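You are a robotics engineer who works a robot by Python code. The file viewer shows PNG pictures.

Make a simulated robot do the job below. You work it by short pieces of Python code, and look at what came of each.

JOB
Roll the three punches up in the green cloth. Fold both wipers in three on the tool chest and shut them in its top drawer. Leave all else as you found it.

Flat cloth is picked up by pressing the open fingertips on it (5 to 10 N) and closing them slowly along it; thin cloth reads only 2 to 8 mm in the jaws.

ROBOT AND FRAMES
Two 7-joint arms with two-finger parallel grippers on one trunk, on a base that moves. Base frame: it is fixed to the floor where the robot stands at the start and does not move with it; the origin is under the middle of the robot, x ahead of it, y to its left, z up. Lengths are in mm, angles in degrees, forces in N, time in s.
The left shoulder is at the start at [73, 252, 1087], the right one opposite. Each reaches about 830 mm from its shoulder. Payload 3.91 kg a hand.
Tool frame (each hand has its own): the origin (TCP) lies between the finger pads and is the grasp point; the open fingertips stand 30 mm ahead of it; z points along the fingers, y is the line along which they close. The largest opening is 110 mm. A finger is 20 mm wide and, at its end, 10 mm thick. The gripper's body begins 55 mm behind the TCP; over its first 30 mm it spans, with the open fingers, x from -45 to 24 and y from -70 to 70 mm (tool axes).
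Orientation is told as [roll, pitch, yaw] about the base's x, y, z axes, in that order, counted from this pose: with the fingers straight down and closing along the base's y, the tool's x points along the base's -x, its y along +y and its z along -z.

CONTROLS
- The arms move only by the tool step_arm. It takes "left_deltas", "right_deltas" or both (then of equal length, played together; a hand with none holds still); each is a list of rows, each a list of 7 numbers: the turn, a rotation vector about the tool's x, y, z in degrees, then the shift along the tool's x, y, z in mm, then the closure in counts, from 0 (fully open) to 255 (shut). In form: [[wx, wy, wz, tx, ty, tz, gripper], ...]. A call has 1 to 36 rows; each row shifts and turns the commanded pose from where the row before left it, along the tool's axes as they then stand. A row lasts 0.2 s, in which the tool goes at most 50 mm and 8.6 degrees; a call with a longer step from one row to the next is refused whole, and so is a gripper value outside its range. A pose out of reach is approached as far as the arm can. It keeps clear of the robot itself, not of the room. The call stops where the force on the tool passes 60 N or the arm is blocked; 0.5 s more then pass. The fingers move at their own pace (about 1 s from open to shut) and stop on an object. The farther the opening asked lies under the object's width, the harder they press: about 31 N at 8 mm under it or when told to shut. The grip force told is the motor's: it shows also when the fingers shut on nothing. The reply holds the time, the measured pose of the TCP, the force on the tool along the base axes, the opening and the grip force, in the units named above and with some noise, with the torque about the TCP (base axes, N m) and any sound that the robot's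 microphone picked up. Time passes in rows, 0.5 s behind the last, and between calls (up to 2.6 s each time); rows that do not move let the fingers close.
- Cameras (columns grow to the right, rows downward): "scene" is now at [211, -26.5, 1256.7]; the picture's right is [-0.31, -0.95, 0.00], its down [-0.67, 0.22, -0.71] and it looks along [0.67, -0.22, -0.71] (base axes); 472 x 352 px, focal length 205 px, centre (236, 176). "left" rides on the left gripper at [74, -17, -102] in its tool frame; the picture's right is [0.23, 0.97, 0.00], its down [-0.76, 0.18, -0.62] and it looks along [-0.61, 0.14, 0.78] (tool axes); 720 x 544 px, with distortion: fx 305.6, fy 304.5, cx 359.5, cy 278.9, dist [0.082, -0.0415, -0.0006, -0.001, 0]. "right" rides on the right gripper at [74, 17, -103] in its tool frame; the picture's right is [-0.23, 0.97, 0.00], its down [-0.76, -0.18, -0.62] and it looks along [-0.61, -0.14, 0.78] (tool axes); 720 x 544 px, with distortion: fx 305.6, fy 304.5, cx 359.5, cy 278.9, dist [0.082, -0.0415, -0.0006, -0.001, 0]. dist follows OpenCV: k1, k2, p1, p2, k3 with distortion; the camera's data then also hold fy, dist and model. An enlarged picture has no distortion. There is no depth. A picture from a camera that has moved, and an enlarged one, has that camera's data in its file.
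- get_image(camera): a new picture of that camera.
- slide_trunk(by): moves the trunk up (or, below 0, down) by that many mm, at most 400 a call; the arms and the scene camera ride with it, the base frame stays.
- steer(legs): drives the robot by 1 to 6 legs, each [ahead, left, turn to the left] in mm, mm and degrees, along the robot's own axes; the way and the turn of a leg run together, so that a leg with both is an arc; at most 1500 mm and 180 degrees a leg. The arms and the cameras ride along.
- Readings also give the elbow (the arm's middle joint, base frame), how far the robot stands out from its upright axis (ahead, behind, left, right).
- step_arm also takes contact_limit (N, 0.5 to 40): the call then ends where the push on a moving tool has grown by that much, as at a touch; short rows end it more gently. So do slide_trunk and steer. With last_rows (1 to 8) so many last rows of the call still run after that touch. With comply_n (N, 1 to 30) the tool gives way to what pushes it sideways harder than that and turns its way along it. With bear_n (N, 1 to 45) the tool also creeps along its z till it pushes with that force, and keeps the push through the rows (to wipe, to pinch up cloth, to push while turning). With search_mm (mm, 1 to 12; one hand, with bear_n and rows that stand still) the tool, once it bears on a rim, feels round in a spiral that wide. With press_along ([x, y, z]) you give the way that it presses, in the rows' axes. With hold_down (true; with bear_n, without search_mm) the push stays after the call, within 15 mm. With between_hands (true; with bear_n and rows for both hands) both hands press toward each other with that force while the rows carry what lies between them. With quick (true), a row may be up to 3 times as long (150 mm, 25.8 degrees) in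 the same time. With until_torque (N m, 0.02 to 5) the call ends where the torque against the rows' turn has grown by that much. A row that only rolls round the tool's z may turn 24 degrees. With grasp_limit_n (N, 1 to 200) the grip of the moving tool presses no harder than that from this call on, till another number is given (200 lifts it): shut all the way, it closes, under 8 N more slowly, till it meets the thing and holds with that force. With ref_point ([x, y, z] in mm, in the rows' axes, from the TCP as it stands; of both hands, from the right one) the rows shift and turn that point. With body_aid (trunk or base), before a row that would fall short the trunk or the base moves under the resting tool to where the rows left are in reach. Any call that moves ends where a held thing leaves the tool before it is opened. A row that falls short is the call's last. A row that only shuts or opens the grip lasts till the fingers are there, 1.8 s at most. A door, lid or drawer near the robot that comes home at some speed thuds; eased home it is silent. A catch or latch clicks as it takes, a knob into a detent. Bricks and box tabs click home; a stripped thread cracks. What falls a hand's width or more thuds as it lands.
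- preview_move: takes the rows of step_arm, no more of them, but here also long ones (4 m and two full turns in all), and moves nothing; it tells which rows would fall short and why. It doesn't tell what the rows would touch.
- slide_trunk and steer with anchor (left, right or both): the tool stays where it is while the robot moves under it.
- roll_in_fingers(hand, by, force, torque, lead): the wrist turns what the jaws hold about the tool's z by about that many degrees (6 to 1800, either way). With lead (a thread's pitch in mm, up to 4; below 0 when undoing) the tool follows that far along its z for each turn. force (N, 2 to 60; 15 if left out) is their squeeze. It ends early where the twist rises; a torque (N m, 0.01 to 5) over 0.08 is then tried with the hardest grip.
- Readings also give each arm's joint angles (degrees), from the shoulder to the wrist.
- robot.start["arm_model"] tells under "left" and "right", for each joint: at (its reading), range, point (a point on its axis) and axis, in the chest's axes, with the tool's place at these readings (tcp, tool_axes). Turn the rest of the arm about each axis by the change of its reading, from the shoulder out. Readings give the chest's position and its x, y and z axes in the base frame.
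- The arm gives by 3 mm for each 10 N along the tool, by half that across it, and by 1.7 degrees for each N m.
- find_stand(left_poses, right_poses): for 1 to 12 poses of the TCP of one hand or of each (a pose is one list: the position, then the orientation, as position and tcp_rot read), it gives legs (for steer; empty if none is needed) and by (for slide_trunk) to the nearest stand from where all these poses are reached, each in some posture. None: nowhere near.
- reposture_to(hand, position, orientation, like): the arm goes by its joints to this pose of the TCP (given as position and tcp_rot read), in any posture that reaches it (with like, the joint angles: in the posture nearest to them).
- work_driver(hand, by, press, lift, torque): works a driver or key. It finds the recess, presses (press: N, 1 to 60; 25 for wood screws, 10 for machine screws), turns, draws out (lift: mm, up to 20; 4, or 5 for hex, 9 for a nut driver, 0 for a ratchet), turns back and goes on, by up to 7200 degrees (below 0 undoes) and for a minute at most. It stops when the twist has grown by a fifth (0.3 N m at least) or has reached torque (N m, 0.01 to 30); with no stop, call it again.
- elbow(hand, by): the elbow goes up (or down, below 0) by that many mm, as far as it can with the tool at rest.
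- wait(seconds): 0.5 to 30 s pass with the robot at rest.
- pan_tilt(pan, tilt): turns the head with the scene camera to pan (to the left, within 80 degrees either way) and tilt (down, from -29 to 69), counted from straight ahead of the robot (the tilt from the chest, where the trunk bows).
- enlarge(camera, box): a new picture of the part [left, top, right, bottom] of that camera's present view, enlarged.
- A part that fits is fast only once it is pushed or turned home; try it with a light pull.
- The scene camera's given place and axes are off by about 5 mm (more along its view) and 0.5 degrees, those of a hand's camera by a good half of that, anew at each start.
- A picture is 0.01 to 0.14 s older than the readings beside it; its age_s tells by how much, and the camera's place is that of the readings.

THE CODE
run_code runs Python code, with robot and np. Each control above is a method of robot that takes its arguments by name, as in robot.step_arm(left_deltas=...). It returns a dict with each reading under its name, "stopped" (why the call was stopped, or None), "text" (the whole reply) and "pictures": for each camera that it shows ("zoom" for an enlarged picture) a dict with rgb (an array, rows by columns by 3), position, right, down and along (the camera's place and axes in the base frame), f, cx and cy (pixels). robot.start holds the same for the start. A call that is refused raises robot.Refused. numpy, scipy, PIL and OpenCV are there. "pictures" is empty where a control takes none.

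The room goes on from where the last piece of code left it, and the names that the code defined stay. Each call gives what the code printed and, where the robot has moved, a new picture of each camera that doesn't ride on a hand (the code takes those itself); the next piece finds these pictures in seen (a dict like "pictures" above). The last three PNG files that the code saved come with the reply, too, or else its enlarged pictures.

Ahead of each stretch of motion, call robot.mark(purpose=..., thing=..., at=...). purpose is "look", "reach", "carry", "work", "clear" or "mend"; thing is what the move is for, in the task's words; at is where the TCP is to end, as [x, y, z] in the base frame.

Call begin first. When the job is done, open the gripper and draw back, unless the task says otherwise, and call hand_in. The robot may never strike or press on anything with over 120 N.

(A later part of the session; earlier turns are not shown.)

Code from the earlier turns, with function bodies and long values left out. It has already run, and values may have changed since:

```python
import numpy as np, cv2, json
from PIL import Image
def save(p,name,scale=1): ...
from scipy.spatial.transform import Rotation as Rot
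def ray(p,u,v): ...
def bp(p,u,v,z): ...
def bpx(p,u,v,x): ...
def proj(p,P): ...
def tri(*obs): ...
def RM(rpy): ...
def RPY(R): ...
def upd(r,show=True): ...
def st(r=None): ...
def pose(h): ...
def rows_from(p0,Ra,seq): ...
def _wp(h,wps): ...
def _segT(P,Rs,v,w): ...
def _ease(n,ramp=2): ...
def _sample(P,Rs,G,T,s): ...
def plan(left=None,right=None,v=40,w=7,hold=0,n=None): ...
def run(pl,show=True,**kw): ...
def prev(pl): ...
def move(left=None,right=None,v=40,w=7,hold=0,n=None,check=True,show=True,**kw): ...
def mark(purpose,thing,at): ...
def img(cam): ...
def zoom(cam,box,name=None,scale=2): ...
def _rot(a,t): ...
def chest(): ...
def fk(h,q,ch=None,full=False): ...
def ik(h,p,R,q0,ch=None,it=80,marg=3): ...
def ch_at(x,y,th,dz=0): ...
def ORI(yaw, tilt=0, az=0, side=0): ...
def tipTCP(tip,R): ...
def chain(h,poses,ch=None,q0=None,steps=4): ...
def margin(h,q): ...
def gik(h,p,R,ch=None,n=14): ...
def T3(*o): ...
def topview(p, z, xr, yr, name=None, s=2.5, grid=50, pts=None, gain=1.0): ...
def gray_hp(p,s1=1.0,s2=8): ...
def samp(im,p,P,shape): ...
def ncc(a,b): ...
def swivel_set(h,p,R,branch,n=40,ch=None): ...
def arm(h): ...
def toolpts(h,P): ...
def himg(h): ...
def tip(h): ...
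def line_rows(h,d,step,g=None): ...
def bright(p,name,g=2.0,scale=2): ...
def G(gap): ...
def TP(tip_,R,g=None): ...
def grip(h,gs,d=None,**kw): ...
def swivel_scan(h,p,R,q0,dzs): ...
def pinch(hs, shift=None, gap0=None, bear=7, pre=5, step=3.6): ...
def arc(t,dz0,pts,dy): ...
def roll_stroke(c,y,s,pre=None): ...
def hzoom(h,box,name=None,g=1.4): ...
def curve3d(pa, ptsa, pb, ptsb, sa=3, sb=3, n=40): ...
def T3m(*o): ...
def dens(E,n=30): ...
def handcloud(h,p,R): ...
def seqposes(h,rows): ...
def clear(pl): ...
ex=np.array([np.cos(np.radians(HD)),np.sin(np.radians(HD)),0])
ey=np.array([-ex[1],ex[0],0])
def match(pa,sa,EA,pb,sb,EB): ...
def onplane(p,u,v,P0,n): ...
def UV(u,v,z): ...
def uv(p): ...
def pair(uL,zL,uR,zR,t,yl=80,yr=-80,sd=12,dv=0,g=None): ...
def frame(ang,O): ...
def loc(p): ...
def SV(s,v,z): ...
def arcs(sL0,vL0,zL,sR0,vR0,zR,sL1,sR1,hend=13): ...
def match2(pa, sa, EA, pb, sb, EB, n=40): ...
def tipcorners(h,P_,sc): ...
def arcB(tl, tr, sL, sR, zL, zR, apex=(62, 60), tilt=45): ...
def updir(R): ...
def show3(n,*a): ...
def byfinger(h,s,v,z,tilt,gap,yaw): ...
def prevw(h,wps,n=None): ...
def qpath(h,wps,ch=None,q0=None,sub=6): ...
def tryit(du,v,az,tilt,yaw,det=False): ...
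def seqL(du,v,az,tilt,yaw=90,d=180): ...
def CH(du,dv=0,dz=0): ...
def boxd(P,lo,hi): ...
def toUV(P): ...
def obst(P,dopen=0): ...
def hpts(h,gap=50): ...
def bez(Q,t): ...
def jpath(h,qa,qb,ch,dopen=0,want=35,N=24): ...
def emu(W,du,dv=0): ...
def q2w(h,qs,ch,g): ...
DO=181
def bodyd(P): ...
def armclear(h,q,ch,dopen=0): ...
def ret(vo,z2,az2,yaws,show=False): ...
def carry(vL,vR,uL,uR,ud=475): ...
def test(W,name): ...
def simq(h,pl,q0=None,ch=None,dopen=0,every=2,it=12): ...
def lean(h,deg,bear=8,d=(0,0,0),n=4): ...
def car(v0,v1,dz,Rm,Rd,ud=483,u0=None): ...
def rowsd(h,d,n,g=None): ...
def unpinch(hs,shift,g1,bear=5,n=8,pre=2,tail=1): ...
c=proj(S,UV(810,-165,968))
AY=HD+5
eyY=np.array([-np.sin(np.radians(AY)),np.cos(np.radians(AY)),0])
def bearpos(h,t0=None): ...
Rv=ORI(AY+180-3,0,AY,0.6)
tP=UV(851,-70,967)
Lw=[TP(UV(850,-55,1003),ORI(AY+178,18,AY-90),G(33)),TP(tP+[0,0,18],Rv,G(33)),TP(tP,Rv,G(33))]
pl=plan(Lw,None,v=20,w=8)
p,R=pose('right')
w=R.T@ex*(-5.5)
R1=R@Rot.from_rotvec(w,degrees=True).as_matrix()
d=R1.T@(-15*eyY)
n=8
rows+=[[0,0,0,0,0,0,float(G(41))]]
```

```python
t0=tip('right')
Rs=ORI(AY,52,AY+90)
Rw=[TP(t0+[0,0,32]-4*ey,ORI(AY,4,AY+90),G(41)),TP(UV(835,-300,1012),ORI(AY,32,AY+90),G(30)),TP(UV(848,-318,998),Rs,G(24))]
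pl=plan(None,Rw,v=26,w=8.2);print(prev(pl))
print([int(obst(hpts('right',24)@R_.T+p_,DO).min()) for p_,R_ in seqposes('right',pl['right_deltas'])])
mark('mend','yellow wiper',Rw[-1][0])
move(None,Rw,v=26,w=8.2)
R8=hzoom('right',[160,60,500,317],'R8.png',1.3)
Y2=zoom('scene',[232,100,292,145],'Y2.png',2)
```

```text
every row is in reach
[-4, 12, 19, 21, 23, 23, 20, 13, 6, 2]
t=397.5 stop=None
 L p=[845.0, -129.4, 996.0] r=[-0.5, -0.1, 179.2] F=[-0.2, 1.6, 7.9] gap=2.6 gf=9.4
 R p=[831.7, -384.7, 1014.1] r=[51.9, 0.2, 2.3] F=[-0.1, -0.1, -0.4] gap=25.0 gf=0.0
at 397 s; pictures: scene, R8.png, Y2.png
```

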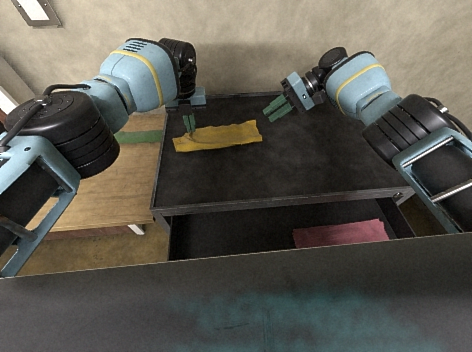

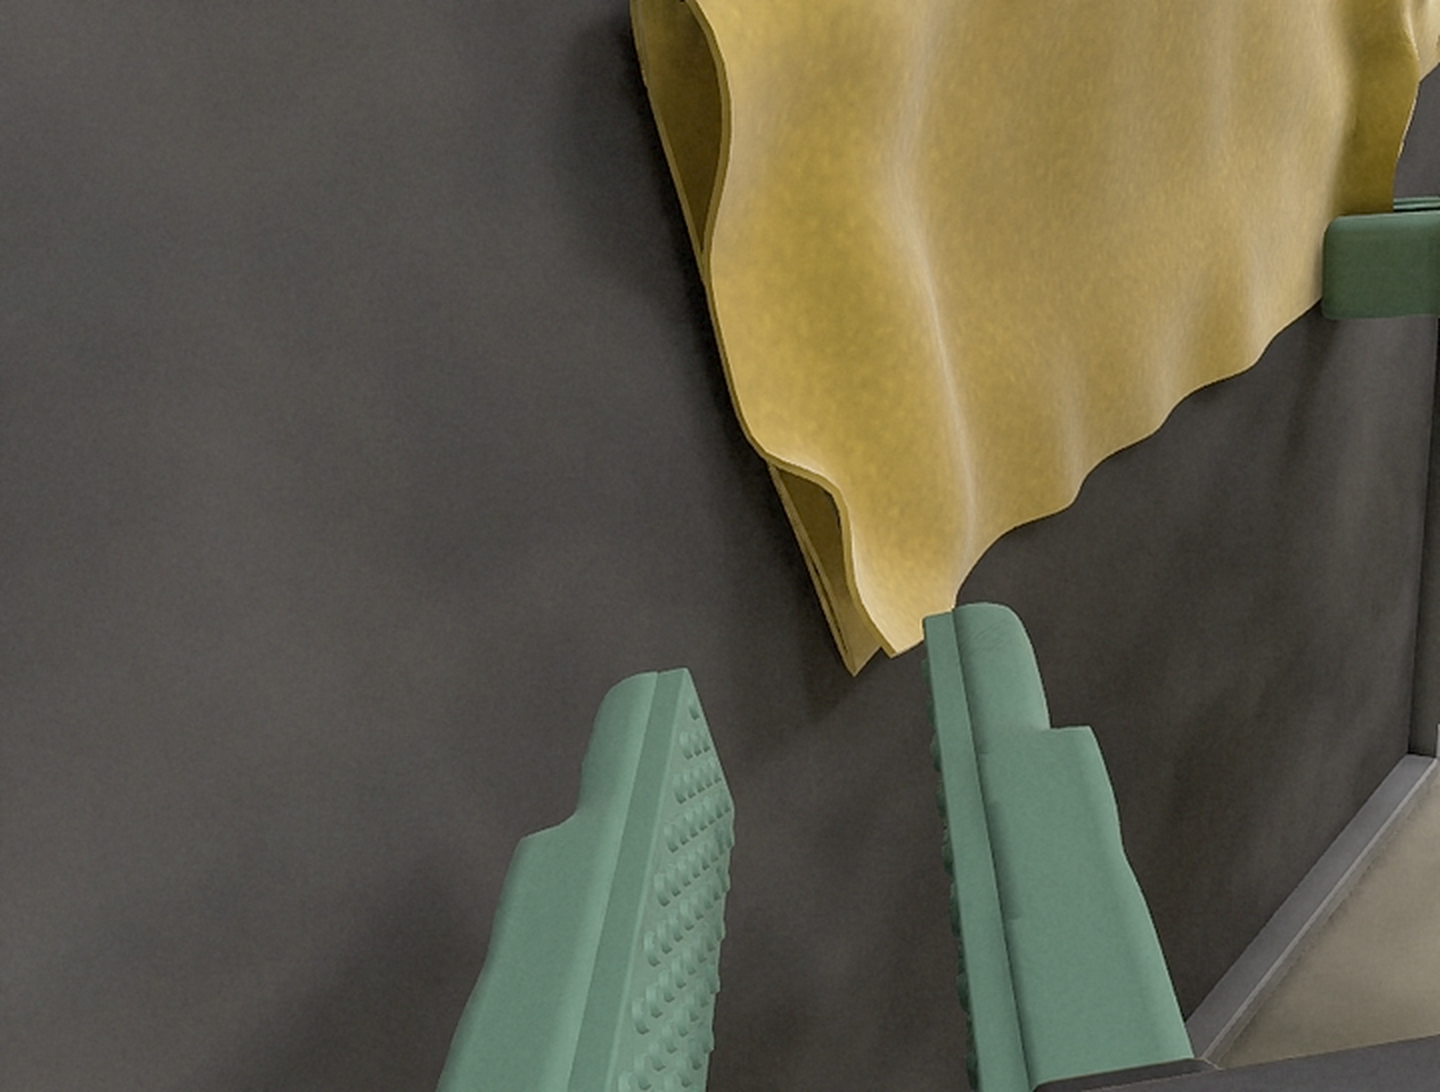

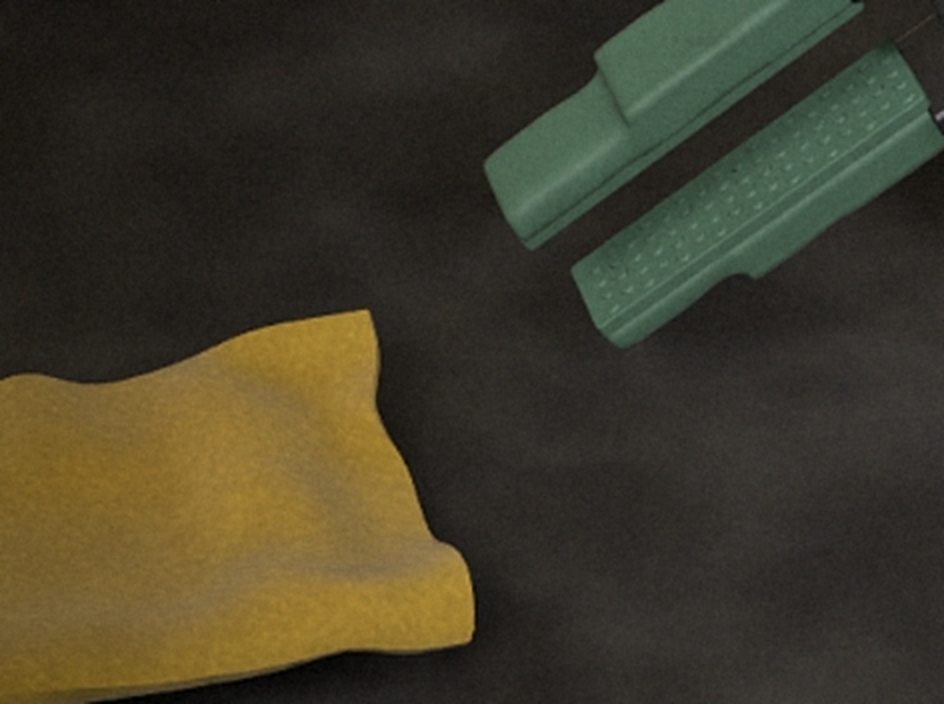

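```python
off=np.array([-4,5,-4.])
Y2c=dict(Y2);Y2c['position']=np.array(Y2['position'])+off
for n,a,b in [('corner',(893,657),(368,310)),('arch',(835,490),(379,385)),('edge',(765,458),(395,435))]:
    X=T3m((R8,2,*a),(Y2c,2,*b));print(n,uv(X[0]),X[1])
print('F',uv(bp(R8,855/2,675/2,962)),'B edge',uv(bp(R8,790/2,515/2,961)),uv(bp(R8,700/2,265/2,961)))
P,R=pose('right')
for s in(-1,1): print((proj(R8,P+R@np.array([9.5,s*12.5,30]))*2).round(),(proj(Y2c,P+R@np.array([9.5,s*12.5,30]))*2).round(),uv(P+R@np.array([9.5,s*12.5,30])))
```

```text
corner [ 857.8 -283.1  978.2] [0.6, 0.6]
arch [ 835.3 -283.   974.6] [1.5, 1.5]
edge [ 830.2 -286.3  965.9] [1.4, 1.4]
F [ 867.7 -272.8  962. ] B edge [ 839.7 -279.7  961. ] [ 805.1 -287.5  961. ]
[688. 668.] [599. 323.] [ 839.1 -327.2  985.8]
[908. 621.] [537. 252.] [ 837.8 -311.8 1005.5]
at 397 s; pictures: none, as the robot has not moved
```

```python
Rs=ORI(AY+4,50,AY+94);up=updir(Rs)
def bylow(P,R,gap): return TP(P+updir(R)*gap/2,R,G(gap))
Rw=[bylow(UV(845,-303,976),Rs,22),bylow(UV(846,-288,971.5),Rs,20),bylow(UV(847,-271,972),Rs,18)]
pl=plan(None,Rw,v=9);print(prev(pl))
move(None,Rw,v=9)
R8=hzoom('right',[220,100,460,281],'R8.png',1.3)
Y2=zoom('scene',[232,100,292,145],'Y2.png',2)
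```

```text
right hand would fall short: row 4, 8 (row 4: the arm is stretched; short by 8.0 mm and 1.0 degrees; the last pose is in reach with the trunk moved by -100.0 mm; with body_aid the robot looks for a place from which the rows are in reach)
Traceback (most recent call last):
  File "code218", line 5, in <module>
    move(None,Rw,v=9)
    ~~~~^^^^^^^^^^^^^
  File "code5", line 69, in move
    raise RuntimeError('NOT MOVED: '+t)
RuntimeError: NOT MOVED: right hand would fall short: row 4 (row 4: the arm is stretched; short by 8.0 mm and 1.0 degrees; the last pose is in reach with the trunk moved by -100.0 mm; with body_aid the robot looks for a place from which the rows are in reach)
at 397 s; pictures: scene
```

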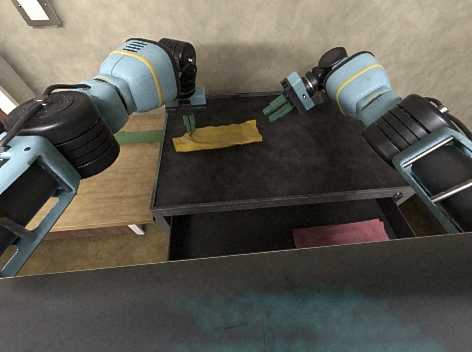

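```python
Rs=ORI(AY-6,50,AY+84)
Rw=[bylow(UV(844,-303,976),Rs,22),bylow(UV(846,-288,971.5),Rs,20),bylow(UV(847.5,-271,972),Rs,18)]
move(None,Rw,v=9)
R8=hzoom('right',[220,100,460,281],'R8.png',1.3)
Y2=zoom('scene',[232,100,292,145],'Y2.png',2)
```

```text
t=399.6 stop=None
 L p=[845.0, -129.4, 996.1] r=[-0.5, -0.1, 179.2] F=[0.0, 1.2, 7.0] gap=2.6 gf=9.0
 R p=[832.2, -330.1, 998.1] r=[50.2, 0.3, -4.0] F=[-0.2, 0.0, -0.3] gap=19.0 gf=0.1
at 400 s; pictures: scene, R8.png, Y2.png
```

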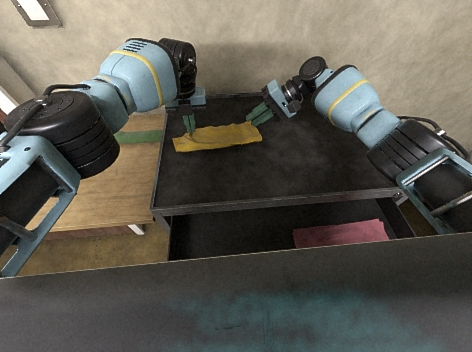

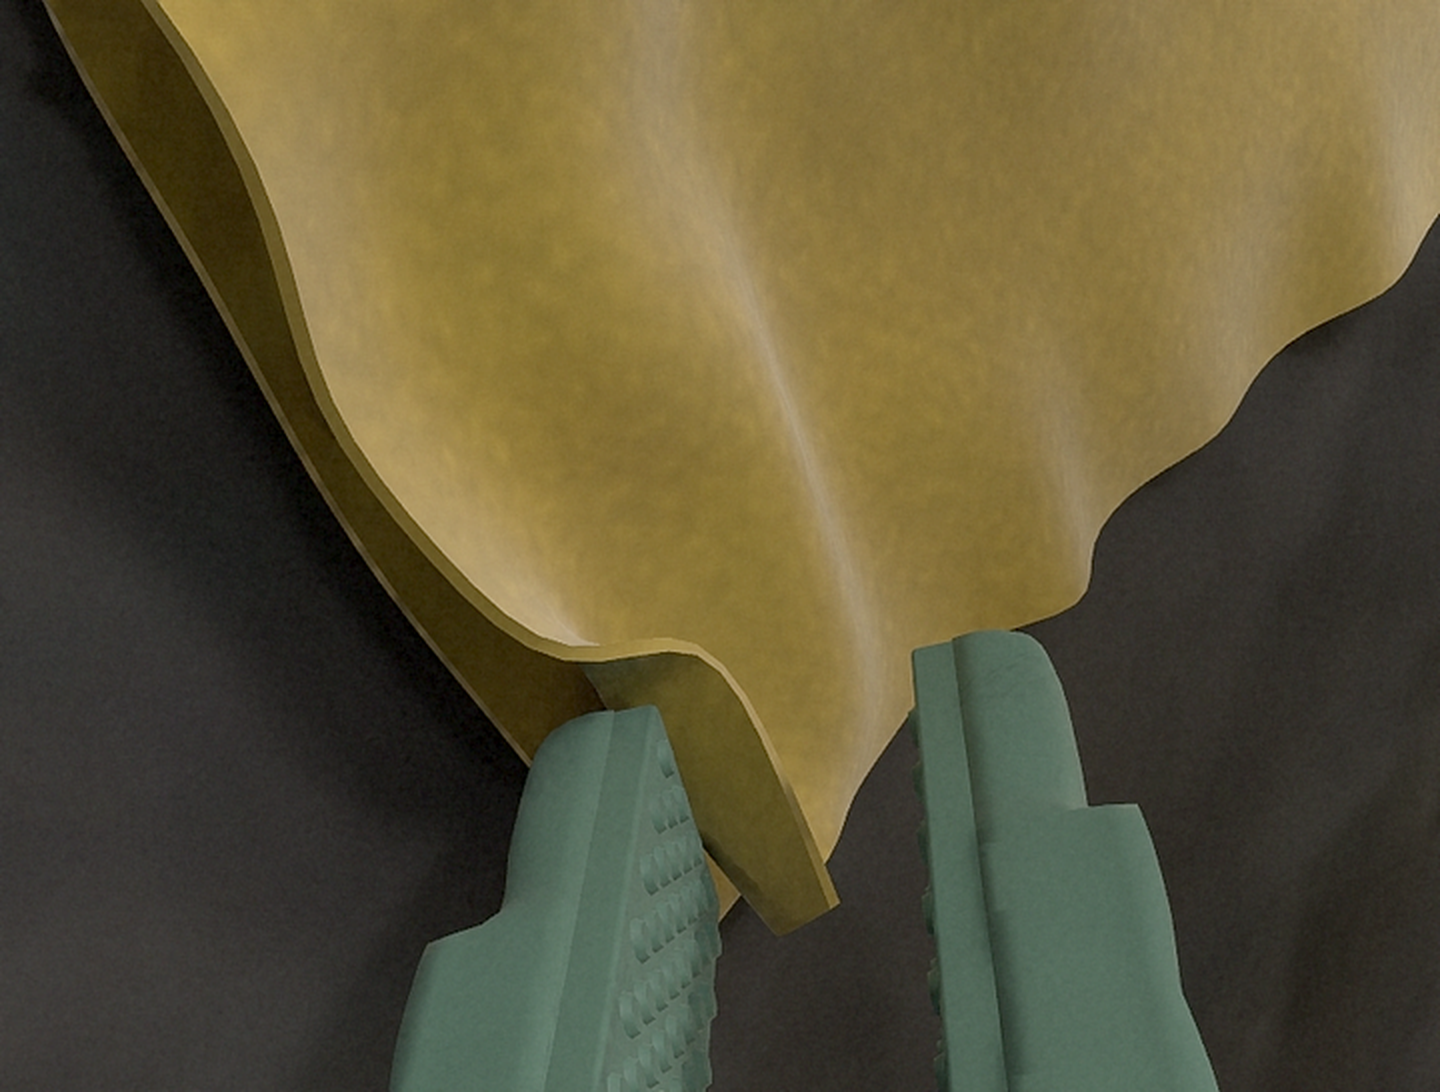

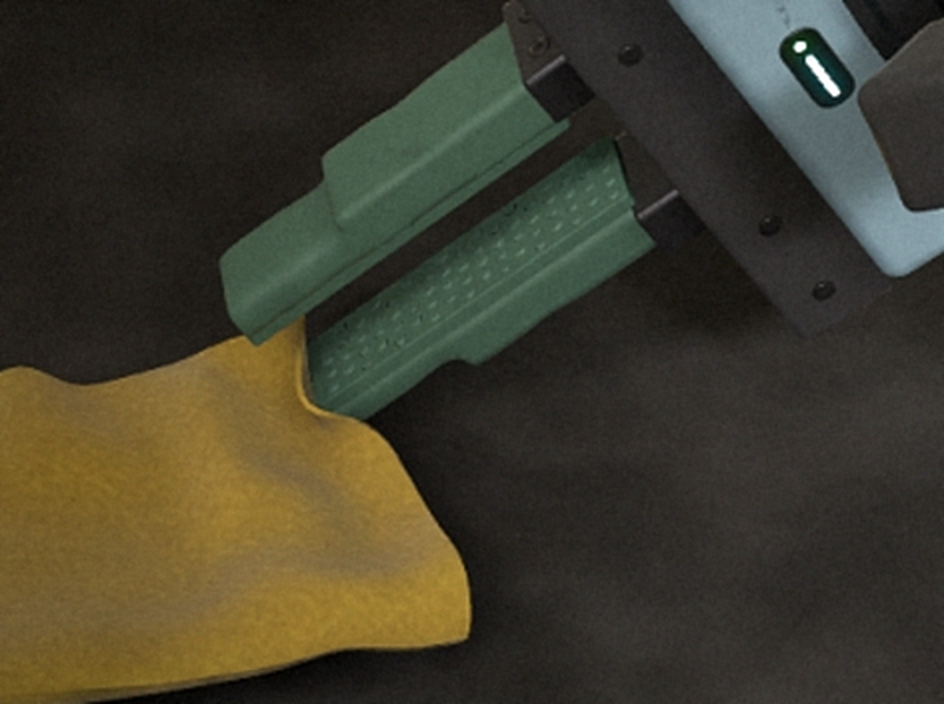

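```python
Rs2=ORI(AY-6,24,AY+76)
Rw=[bylow(UV(847,-271,970.5),ORI(AY-6,36,AY+81),21),bylow(UV(847,-271,968.5),Rs2,19)]
pl=plan(None,Rw,v=8);clear(pl)
move(None,Rw,v=8)
move(None,[(bylow(UV(847,-271,968.5),Rs2,2)[0],Rs2,255)],v=4,hold=2)
R8=hzoom('right',[220,100,460,281],'R8.png',1.3)
Y=zoom('scene',[c[0]-60,c[1]-45,c[0]+60,c[1]+45],'Y.png',2)
print(uv(tip('left')),uv(tip('right')))
```

```text
clear [114, 112, 99, 86, 77, 73]
span [178, 178, 177, 176, 176, 176]
t=401.9 stop=None
 L p=[845.0, -129.4, 996.1] r=[-0.5, -0.1, 179.2] F=[0.1, 1.1, 7.1] gap=2.6 gf=9.4
 R p=[830.1, -316.6, 999.5] r=[23.8, -3.5, -4.5] F=[0.2, 0.0, 0.0] gap=19.0 gf=0.0
t=403.4 stop=None
 L p=[845.0, -129.4, 996.1] r=[-0.5, 0.0, 179.2] F=[-0.1, 1.1, 7.3] gap=2.6 gf=8.8
 R p=[830.0, -324.7, 996.5] r=[23.8, -3.5, -4.4] F=[-0.1, 0.2, 0.6] gap=1.8 gf=18.2
[850.5 -86.2 966.1] [ 847.4 -270.2  969.1]
at 404 s; pictures: scene, R8.png, Y.png
```

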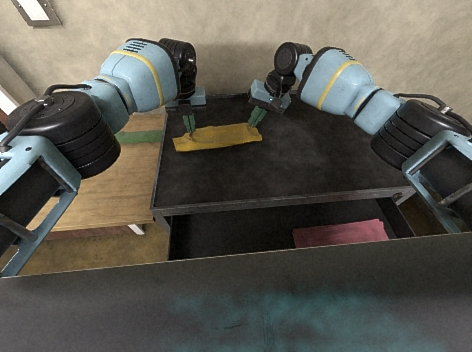

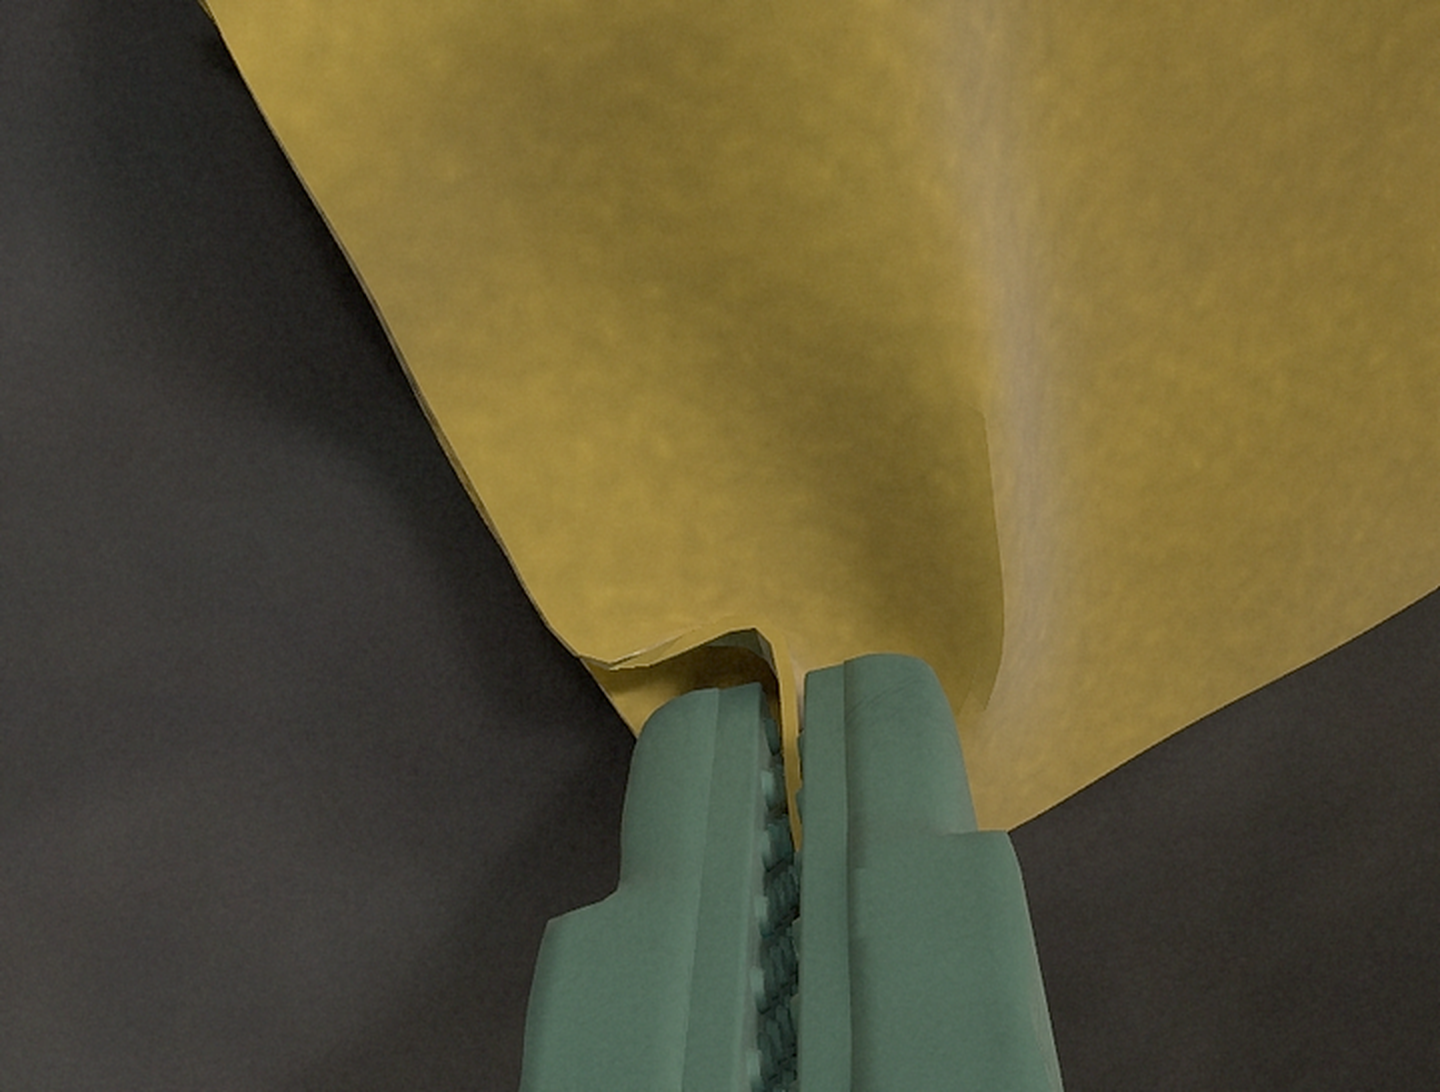

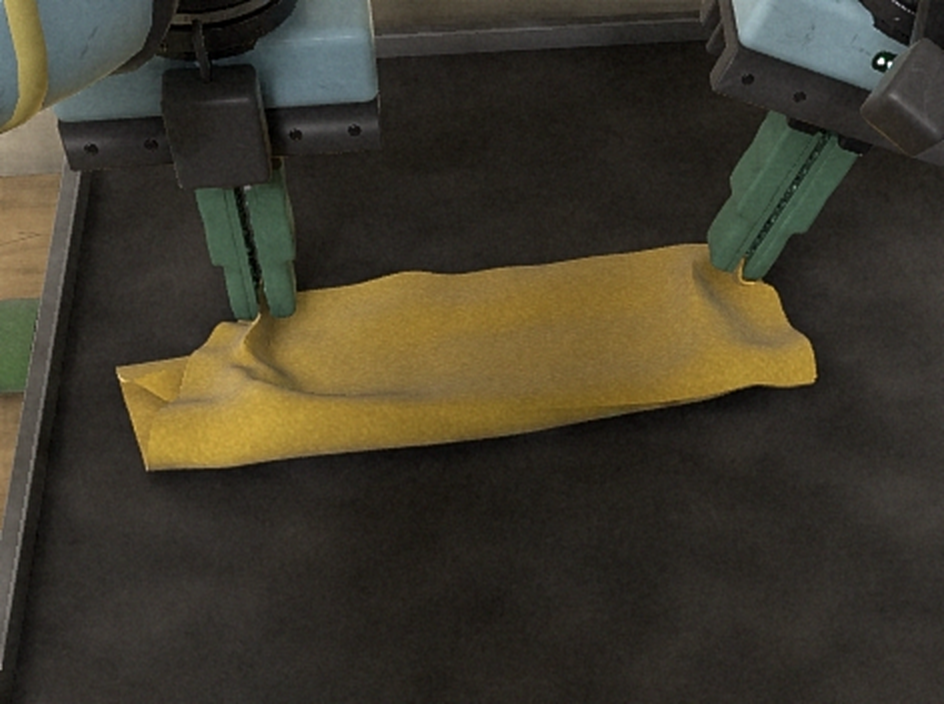

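```python
def arcC(h,P0,P1,yaw0,yaw1,t0,t1,az0,az1,apex,inn=3):
    sg=1 if h=='left' else -1;W=[]
    for f,hf,tf,yf,k in [(0.03,0.22,0.12,0.02,0.3),(0.12,0.58,0.42,0.13,0.8),(0.29,0.88,0.72,0.31,1),(0.5,1.0,0.92,0.5,1),(0.72,0.88,1,0.70,0.8),(0.9,0.55,1,0.88,0.5),(1,0,1,1,0)]:
        P=P0+(P1-P0)*f+np.array([0,0,apex*hf])-sg*inn*k*ey
        W.append(TP(P,ORI(yaw0+(yaw1-yaw0)*yf,t0+(t1-t0)*tf,az0+(az1-az0)*f),255))
    return W
Lw=arcC('left',tip('left'),UV(660,-98,981),179.3,AY+2,0,42,AY-90,AY-90,62)
Rw=arcC('right',tip('right'),UV(694,-282,976),AY-6,AY+184,24,44,AY+76,AY+90,52,inn=1)
pl=plan(Lw,Rw,v=16,w=8);clear(pl);print(prev(pl))
for h in('left','right'): print([int(obst(hpts(h,4)@R_.T+p_,DO).min()) for p_,R_ in seqposes(h,pl[h+'_deltas'])])
mark('mend','yellow wiper',Lw[-1][0])
move(Lw,Rw,v=16,w=8)
Y=zoom('scene',[c[0]-65,c[1]-35,c[0]+65,c[1]+62],'Y.png',2)
L7=himg('left');bright(L7,'L7.png',1.3)
R7=himg('right');bright(R7,'R7.png',1.3)
```

```text
clear [87, 95, 99, 105, 113, 121, 130, 142, 152, 154, 156, 159, 162, 165, 164, 162, 160, 159, 158, 157, 157, 158, 159, 160, 163, 164, 165]
span [184, 183, 182, 182, 181, 181, 181, 181, 180, 181, 181, 181, 181, 181, 181, 182, 182, 182, 183, 183, 184, 184, 185, 185, 186, 187, 187]
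every row is in reach
[-4, 3, 11, 18, 23, 28, 32, 36, 40, 43, 46, 49, 52, 54, 52, 50, 48, 46, 44, 41, 37, 32, 26, 19, 8, 0, -4]
[-8, -1, 4, 10, 15, 19, 23, 27, 30, 33, 36, 39, 42, 41, 40, 38, 36, 34, 31, 29, 25, 21, 16, 10, 1, -6, -10]
t=410.0 stop=None
 L p=[653.5, -110.9, 1000.8] r=[-41.7, 1.5, 3.5] F=[-0.6, 0.8, 0.0] gap=2.9 gf=9.3
 R p=[679.8, -336.8, 997.9] r=[-43.8, 2.5, -175.4] F=[0.1, 0.1, -0.1] gap=1.8 gf=18.3
at 410 s; pictures: scene, Y.png, L7.png, R7.png
```

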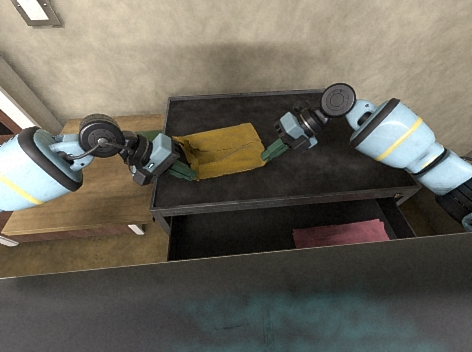

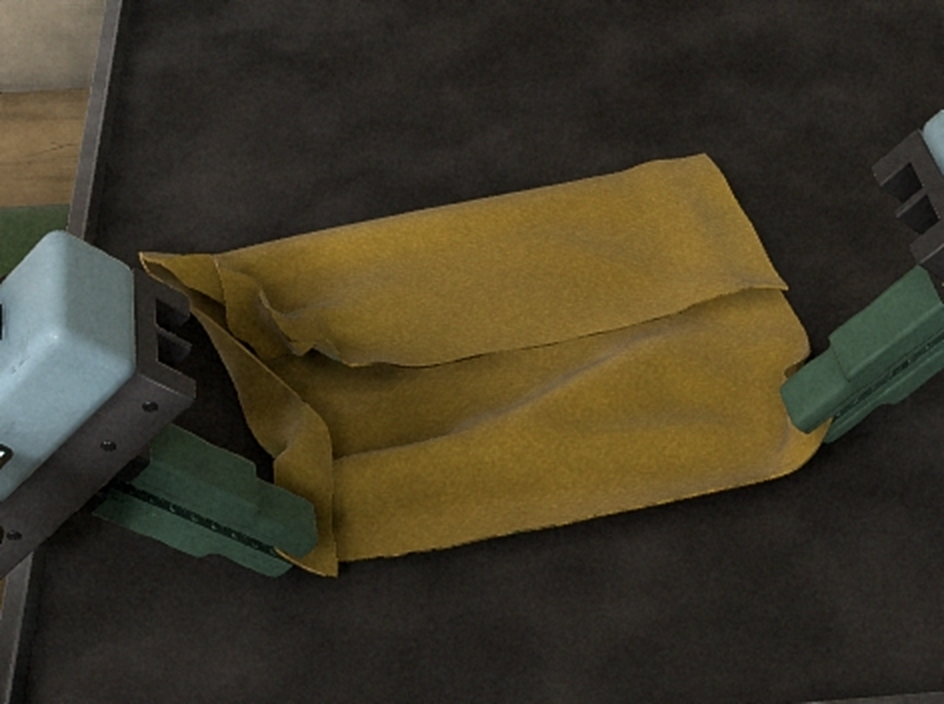

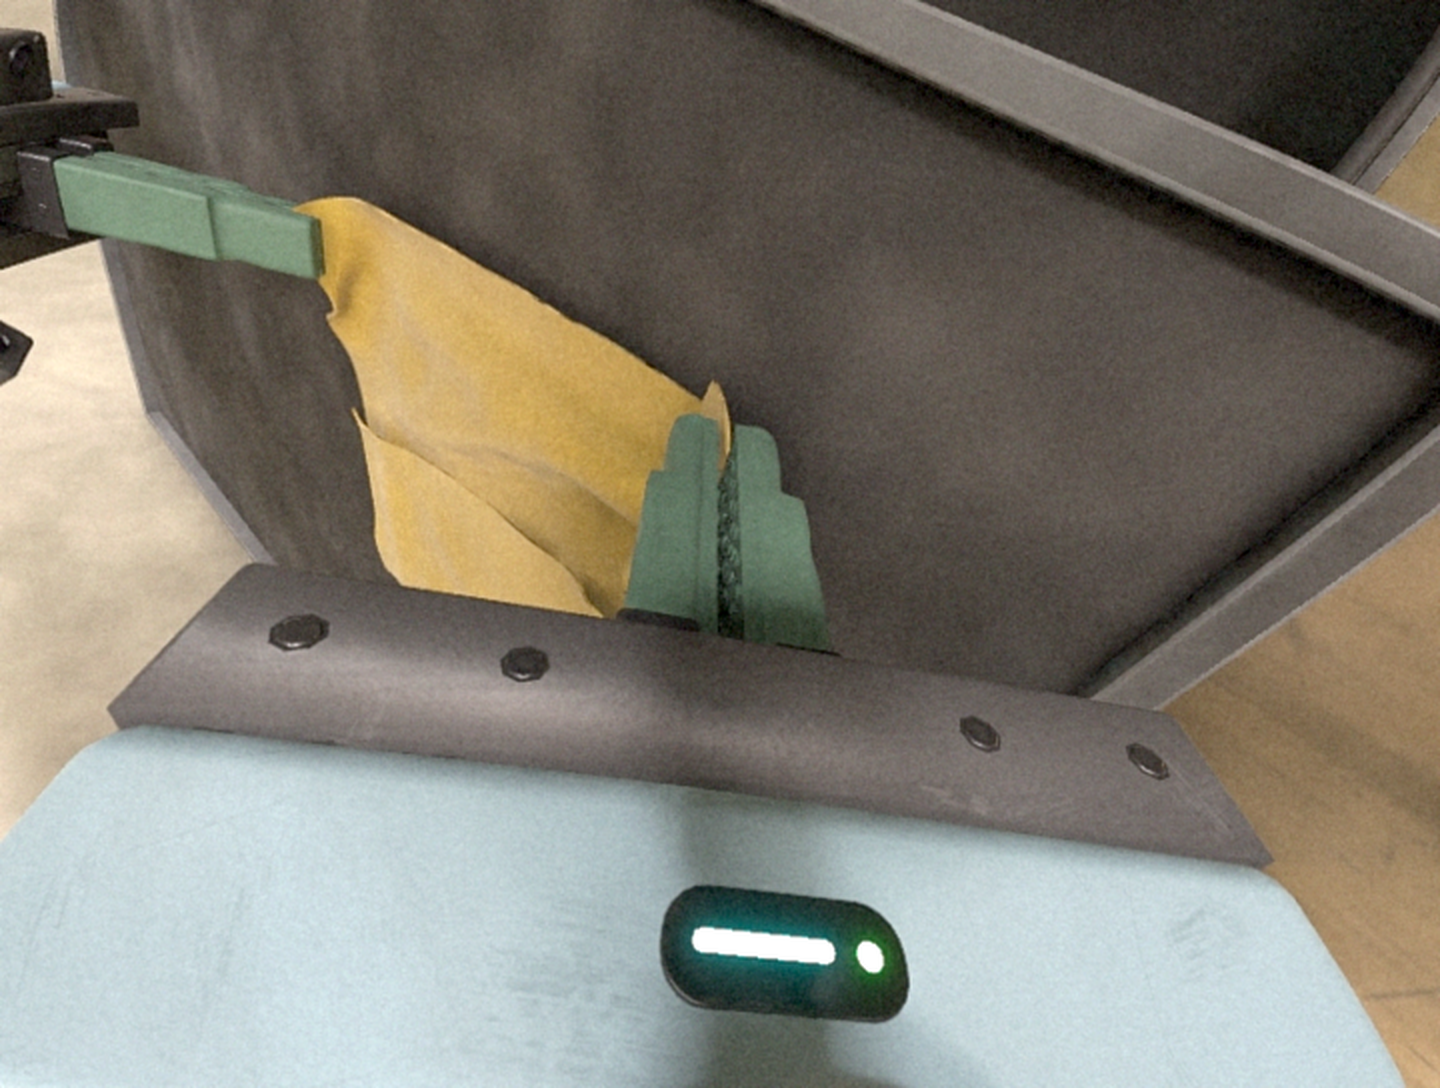

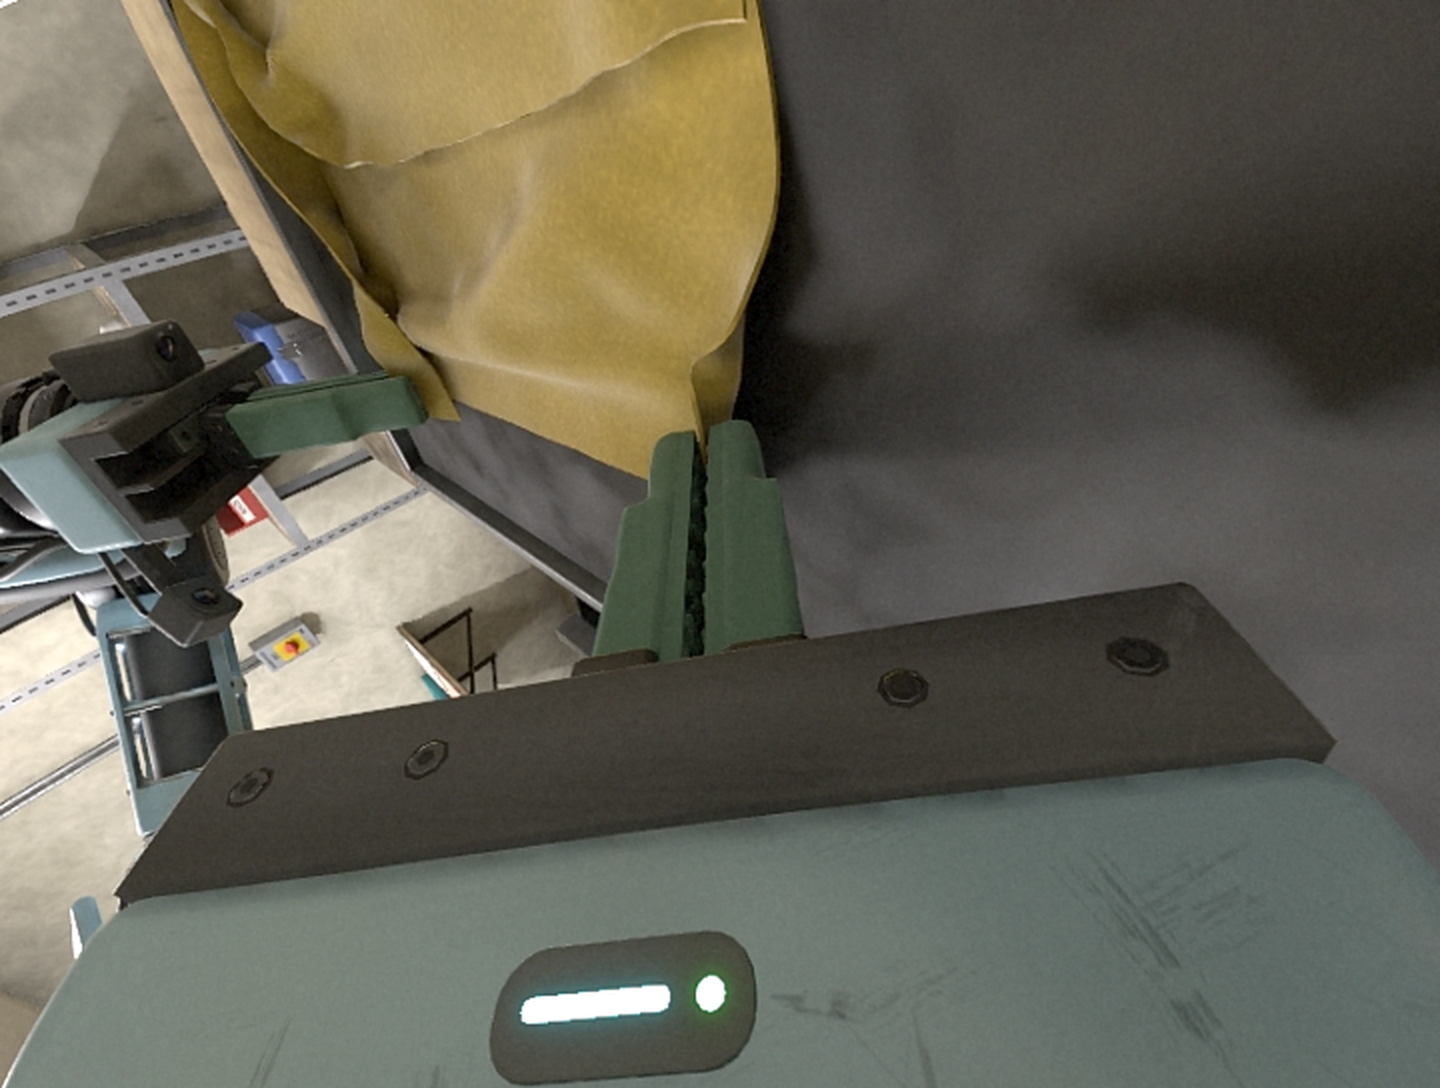

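```python
Y2=zoom('scene',[166,124,216,162],'Y2.png',3)
Y2b=np.clip(Y2['rgb']*1.5,0,255).astype(np.uint8);Image.fromarray(Y2b).resize((1416,1056),Image.BICUBIC).save('Y2.png')
R8=hzoom('right',[40,0,260,166],'R8.png',1.3)
for n,(a,b),z in [('F right',(706,153),968),('F mid',(450,205),968),('F left',(140,252),975),('F l2',(220,256),970),('E right',(787,289),968),('E mid',(560,345),968),('E left',(380,364),970),('bunch',(300,352),972),('hem mid',(560,520),966),('hem L',(340,560),966),('hem R',(790,476),968)]:
    print(n,uv(bp(Y,a/2,b/2,z)))
```

```text
F right [ 866.4 -272.7  968. ]
F mid [ 842.  -155.5  968. ]
F left [816.5 -24.3 975. ]
F l2 [816.4 -56.8 970. ]
E right [ 776.5 -295.   968. ]
E mid [ 753.1 -197.5  968. ]
E left [ 747.5 -124.5  970. ]
bunch [755.1 -92.7 972. ]
hem mid [ 665.6 -190.8  966. ]
hem L [ 654.8 -109.   966. ]
hem R [ 677.  -279.6  968. ]
at 410 s; pictures: Y2.png, R8.png
```

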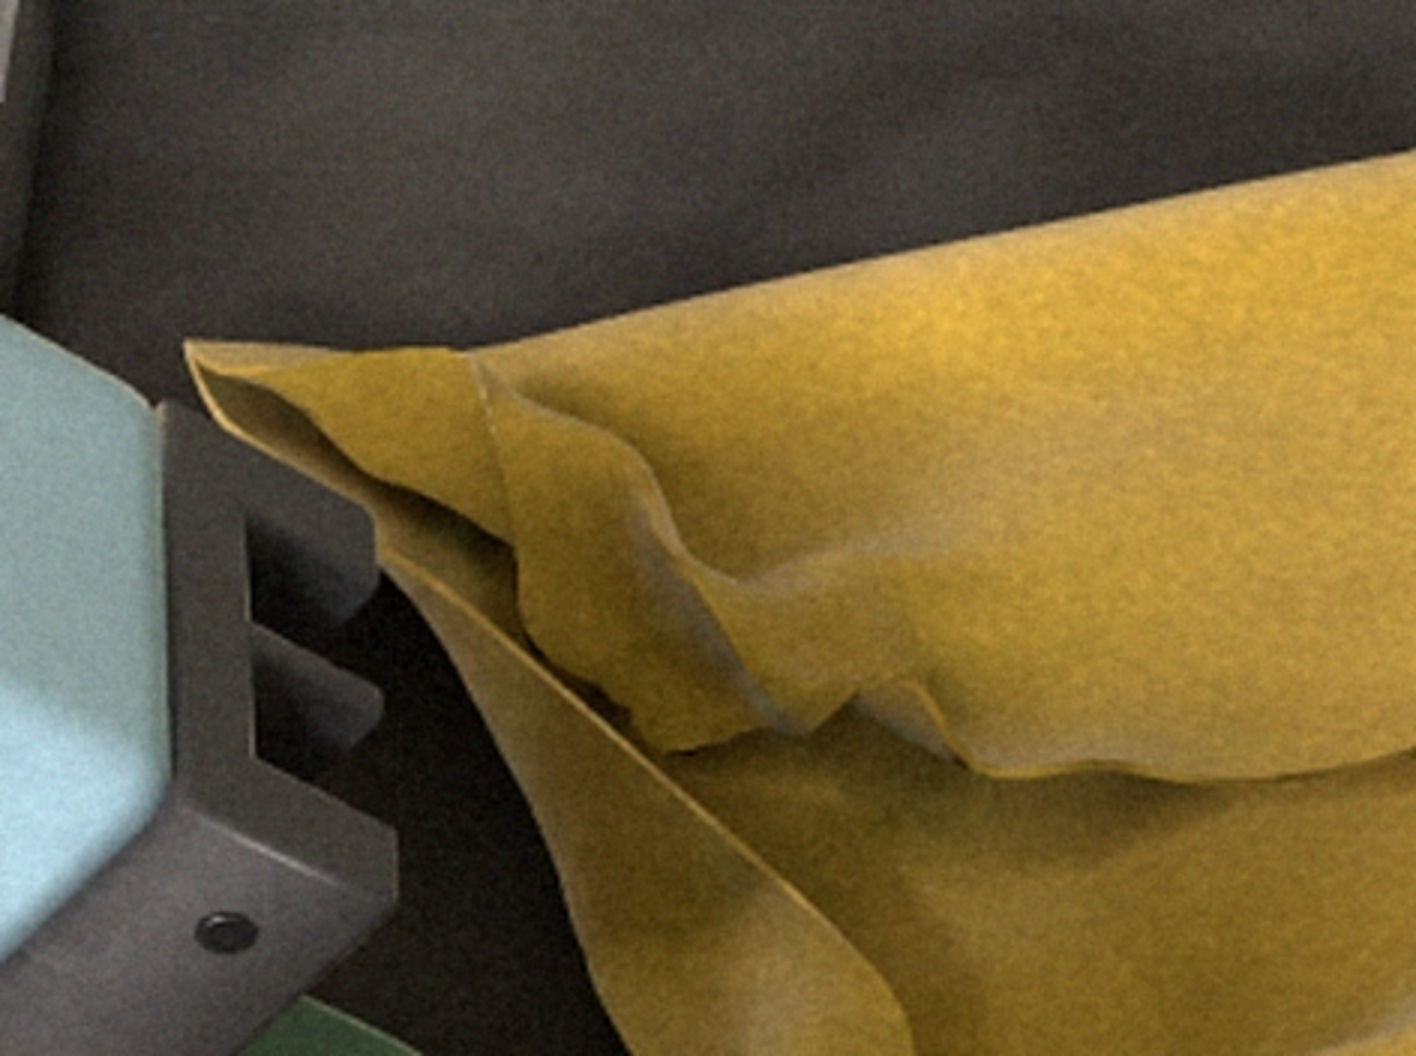

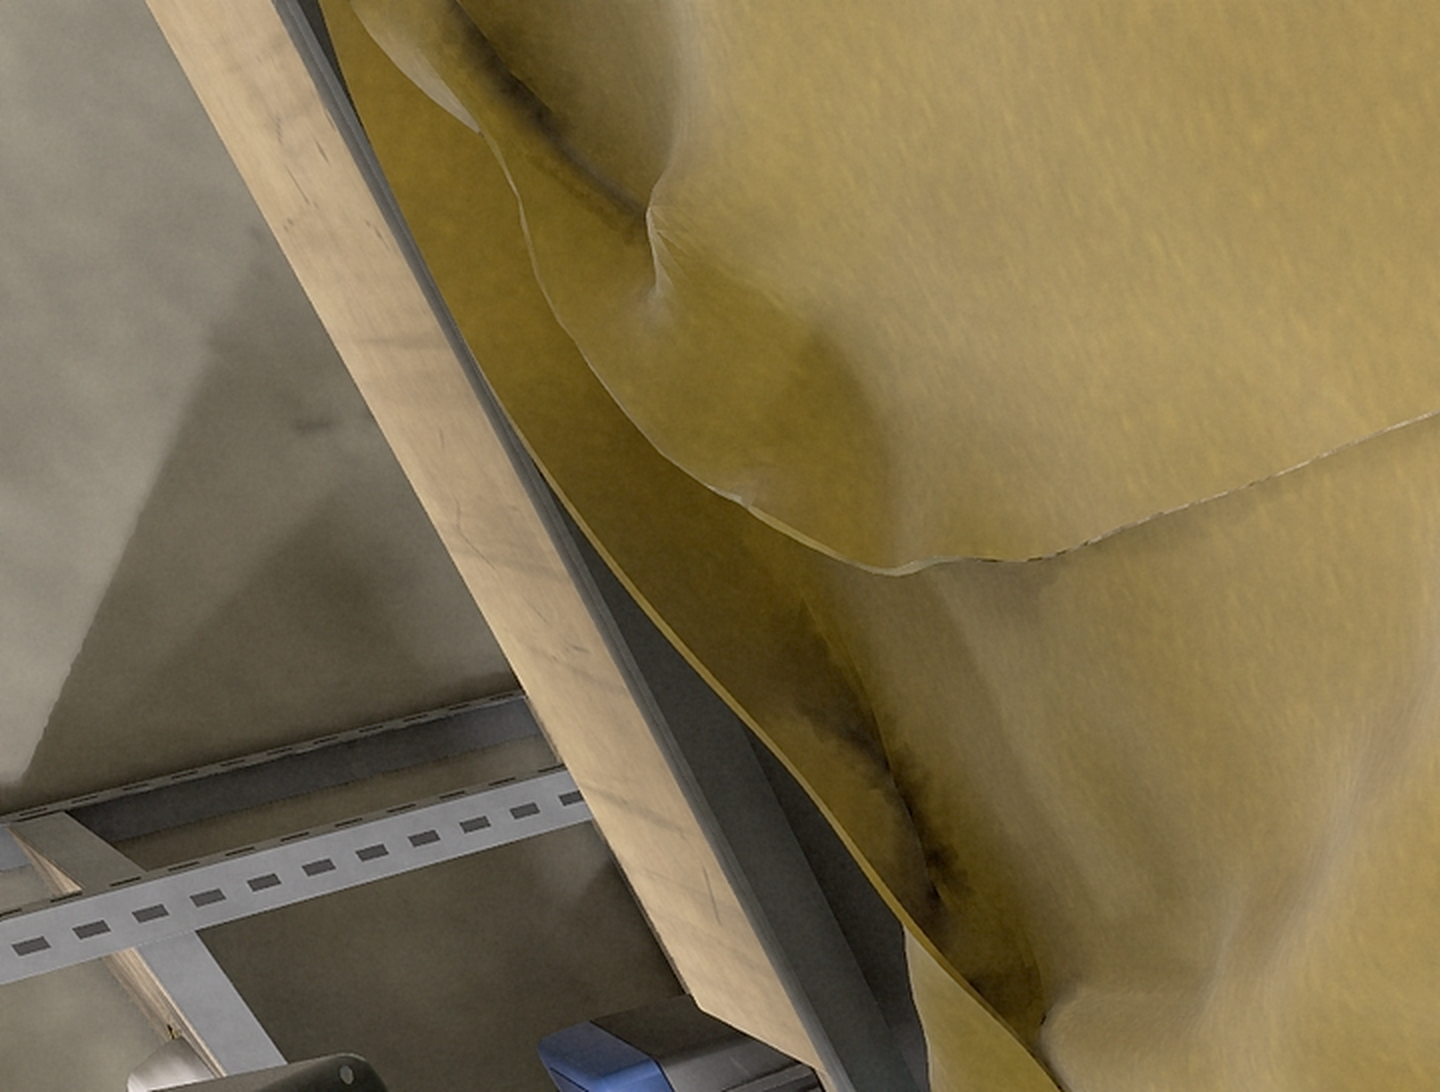

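```python
tL=tip('left');pL,RL=pose('left');uL=updir(RL)
Lw=[TP(tL+uL*6+ey*1,RL,G(16)),TP(tL+uL*9+ey*6,RL,G(22)),TP(tL+uL*9+ey*36+[0,0,14],RL,G(22)),TP(UV(720,-22,1015),ORI(AY+4,42,AY-90),G(24)),TP(UV(772,-12,1012),ORI(AY+6,42,AY-88),G(24))]
pl=plan(Lw,None,v=14);print(prev(pl));print([int(obst(hpts('left',22)@R_.T+p_,DO).min()) for p_,R_ in seqposes('left',pl['left_deltas'])])
pl['left_deltas']=[[0,0,0,0,0,-0.1,float(G(14))]]*2+[r_[:6]+[min(r_[6],float(G(14)))] for r_ in pl['left_deltas']]
mark('mend','yellow wiper',Lw[-1][0])
run(pl)
L8=hzoom('left',[170,50,530,322],'L8.png',1.3)
Y2=zoom('scene',[166,120,246,180],'Y2.png',3)
```

```text
every row is in reach
[-10, -5, 0, 5, 9, 13, 17, 20, 22, 22, 22, 22, 21, 20, 19]
t=418.7 stop=None
 L p=[768.9, -30.9, 1034.1] r=[-42.2, 2.7, 7.0] F=[-0.1, 0.5, 0.1] gap=21.8 gf=0.2
 R p=[679.8, -336.9, 997.9] r=[-43.8, 2.5, -175.4] F=[0.1, -0.1, 0.0] gap=1.8 gf=18.4
at 419 s; pictures: scene, L8.png, Y2.png
```

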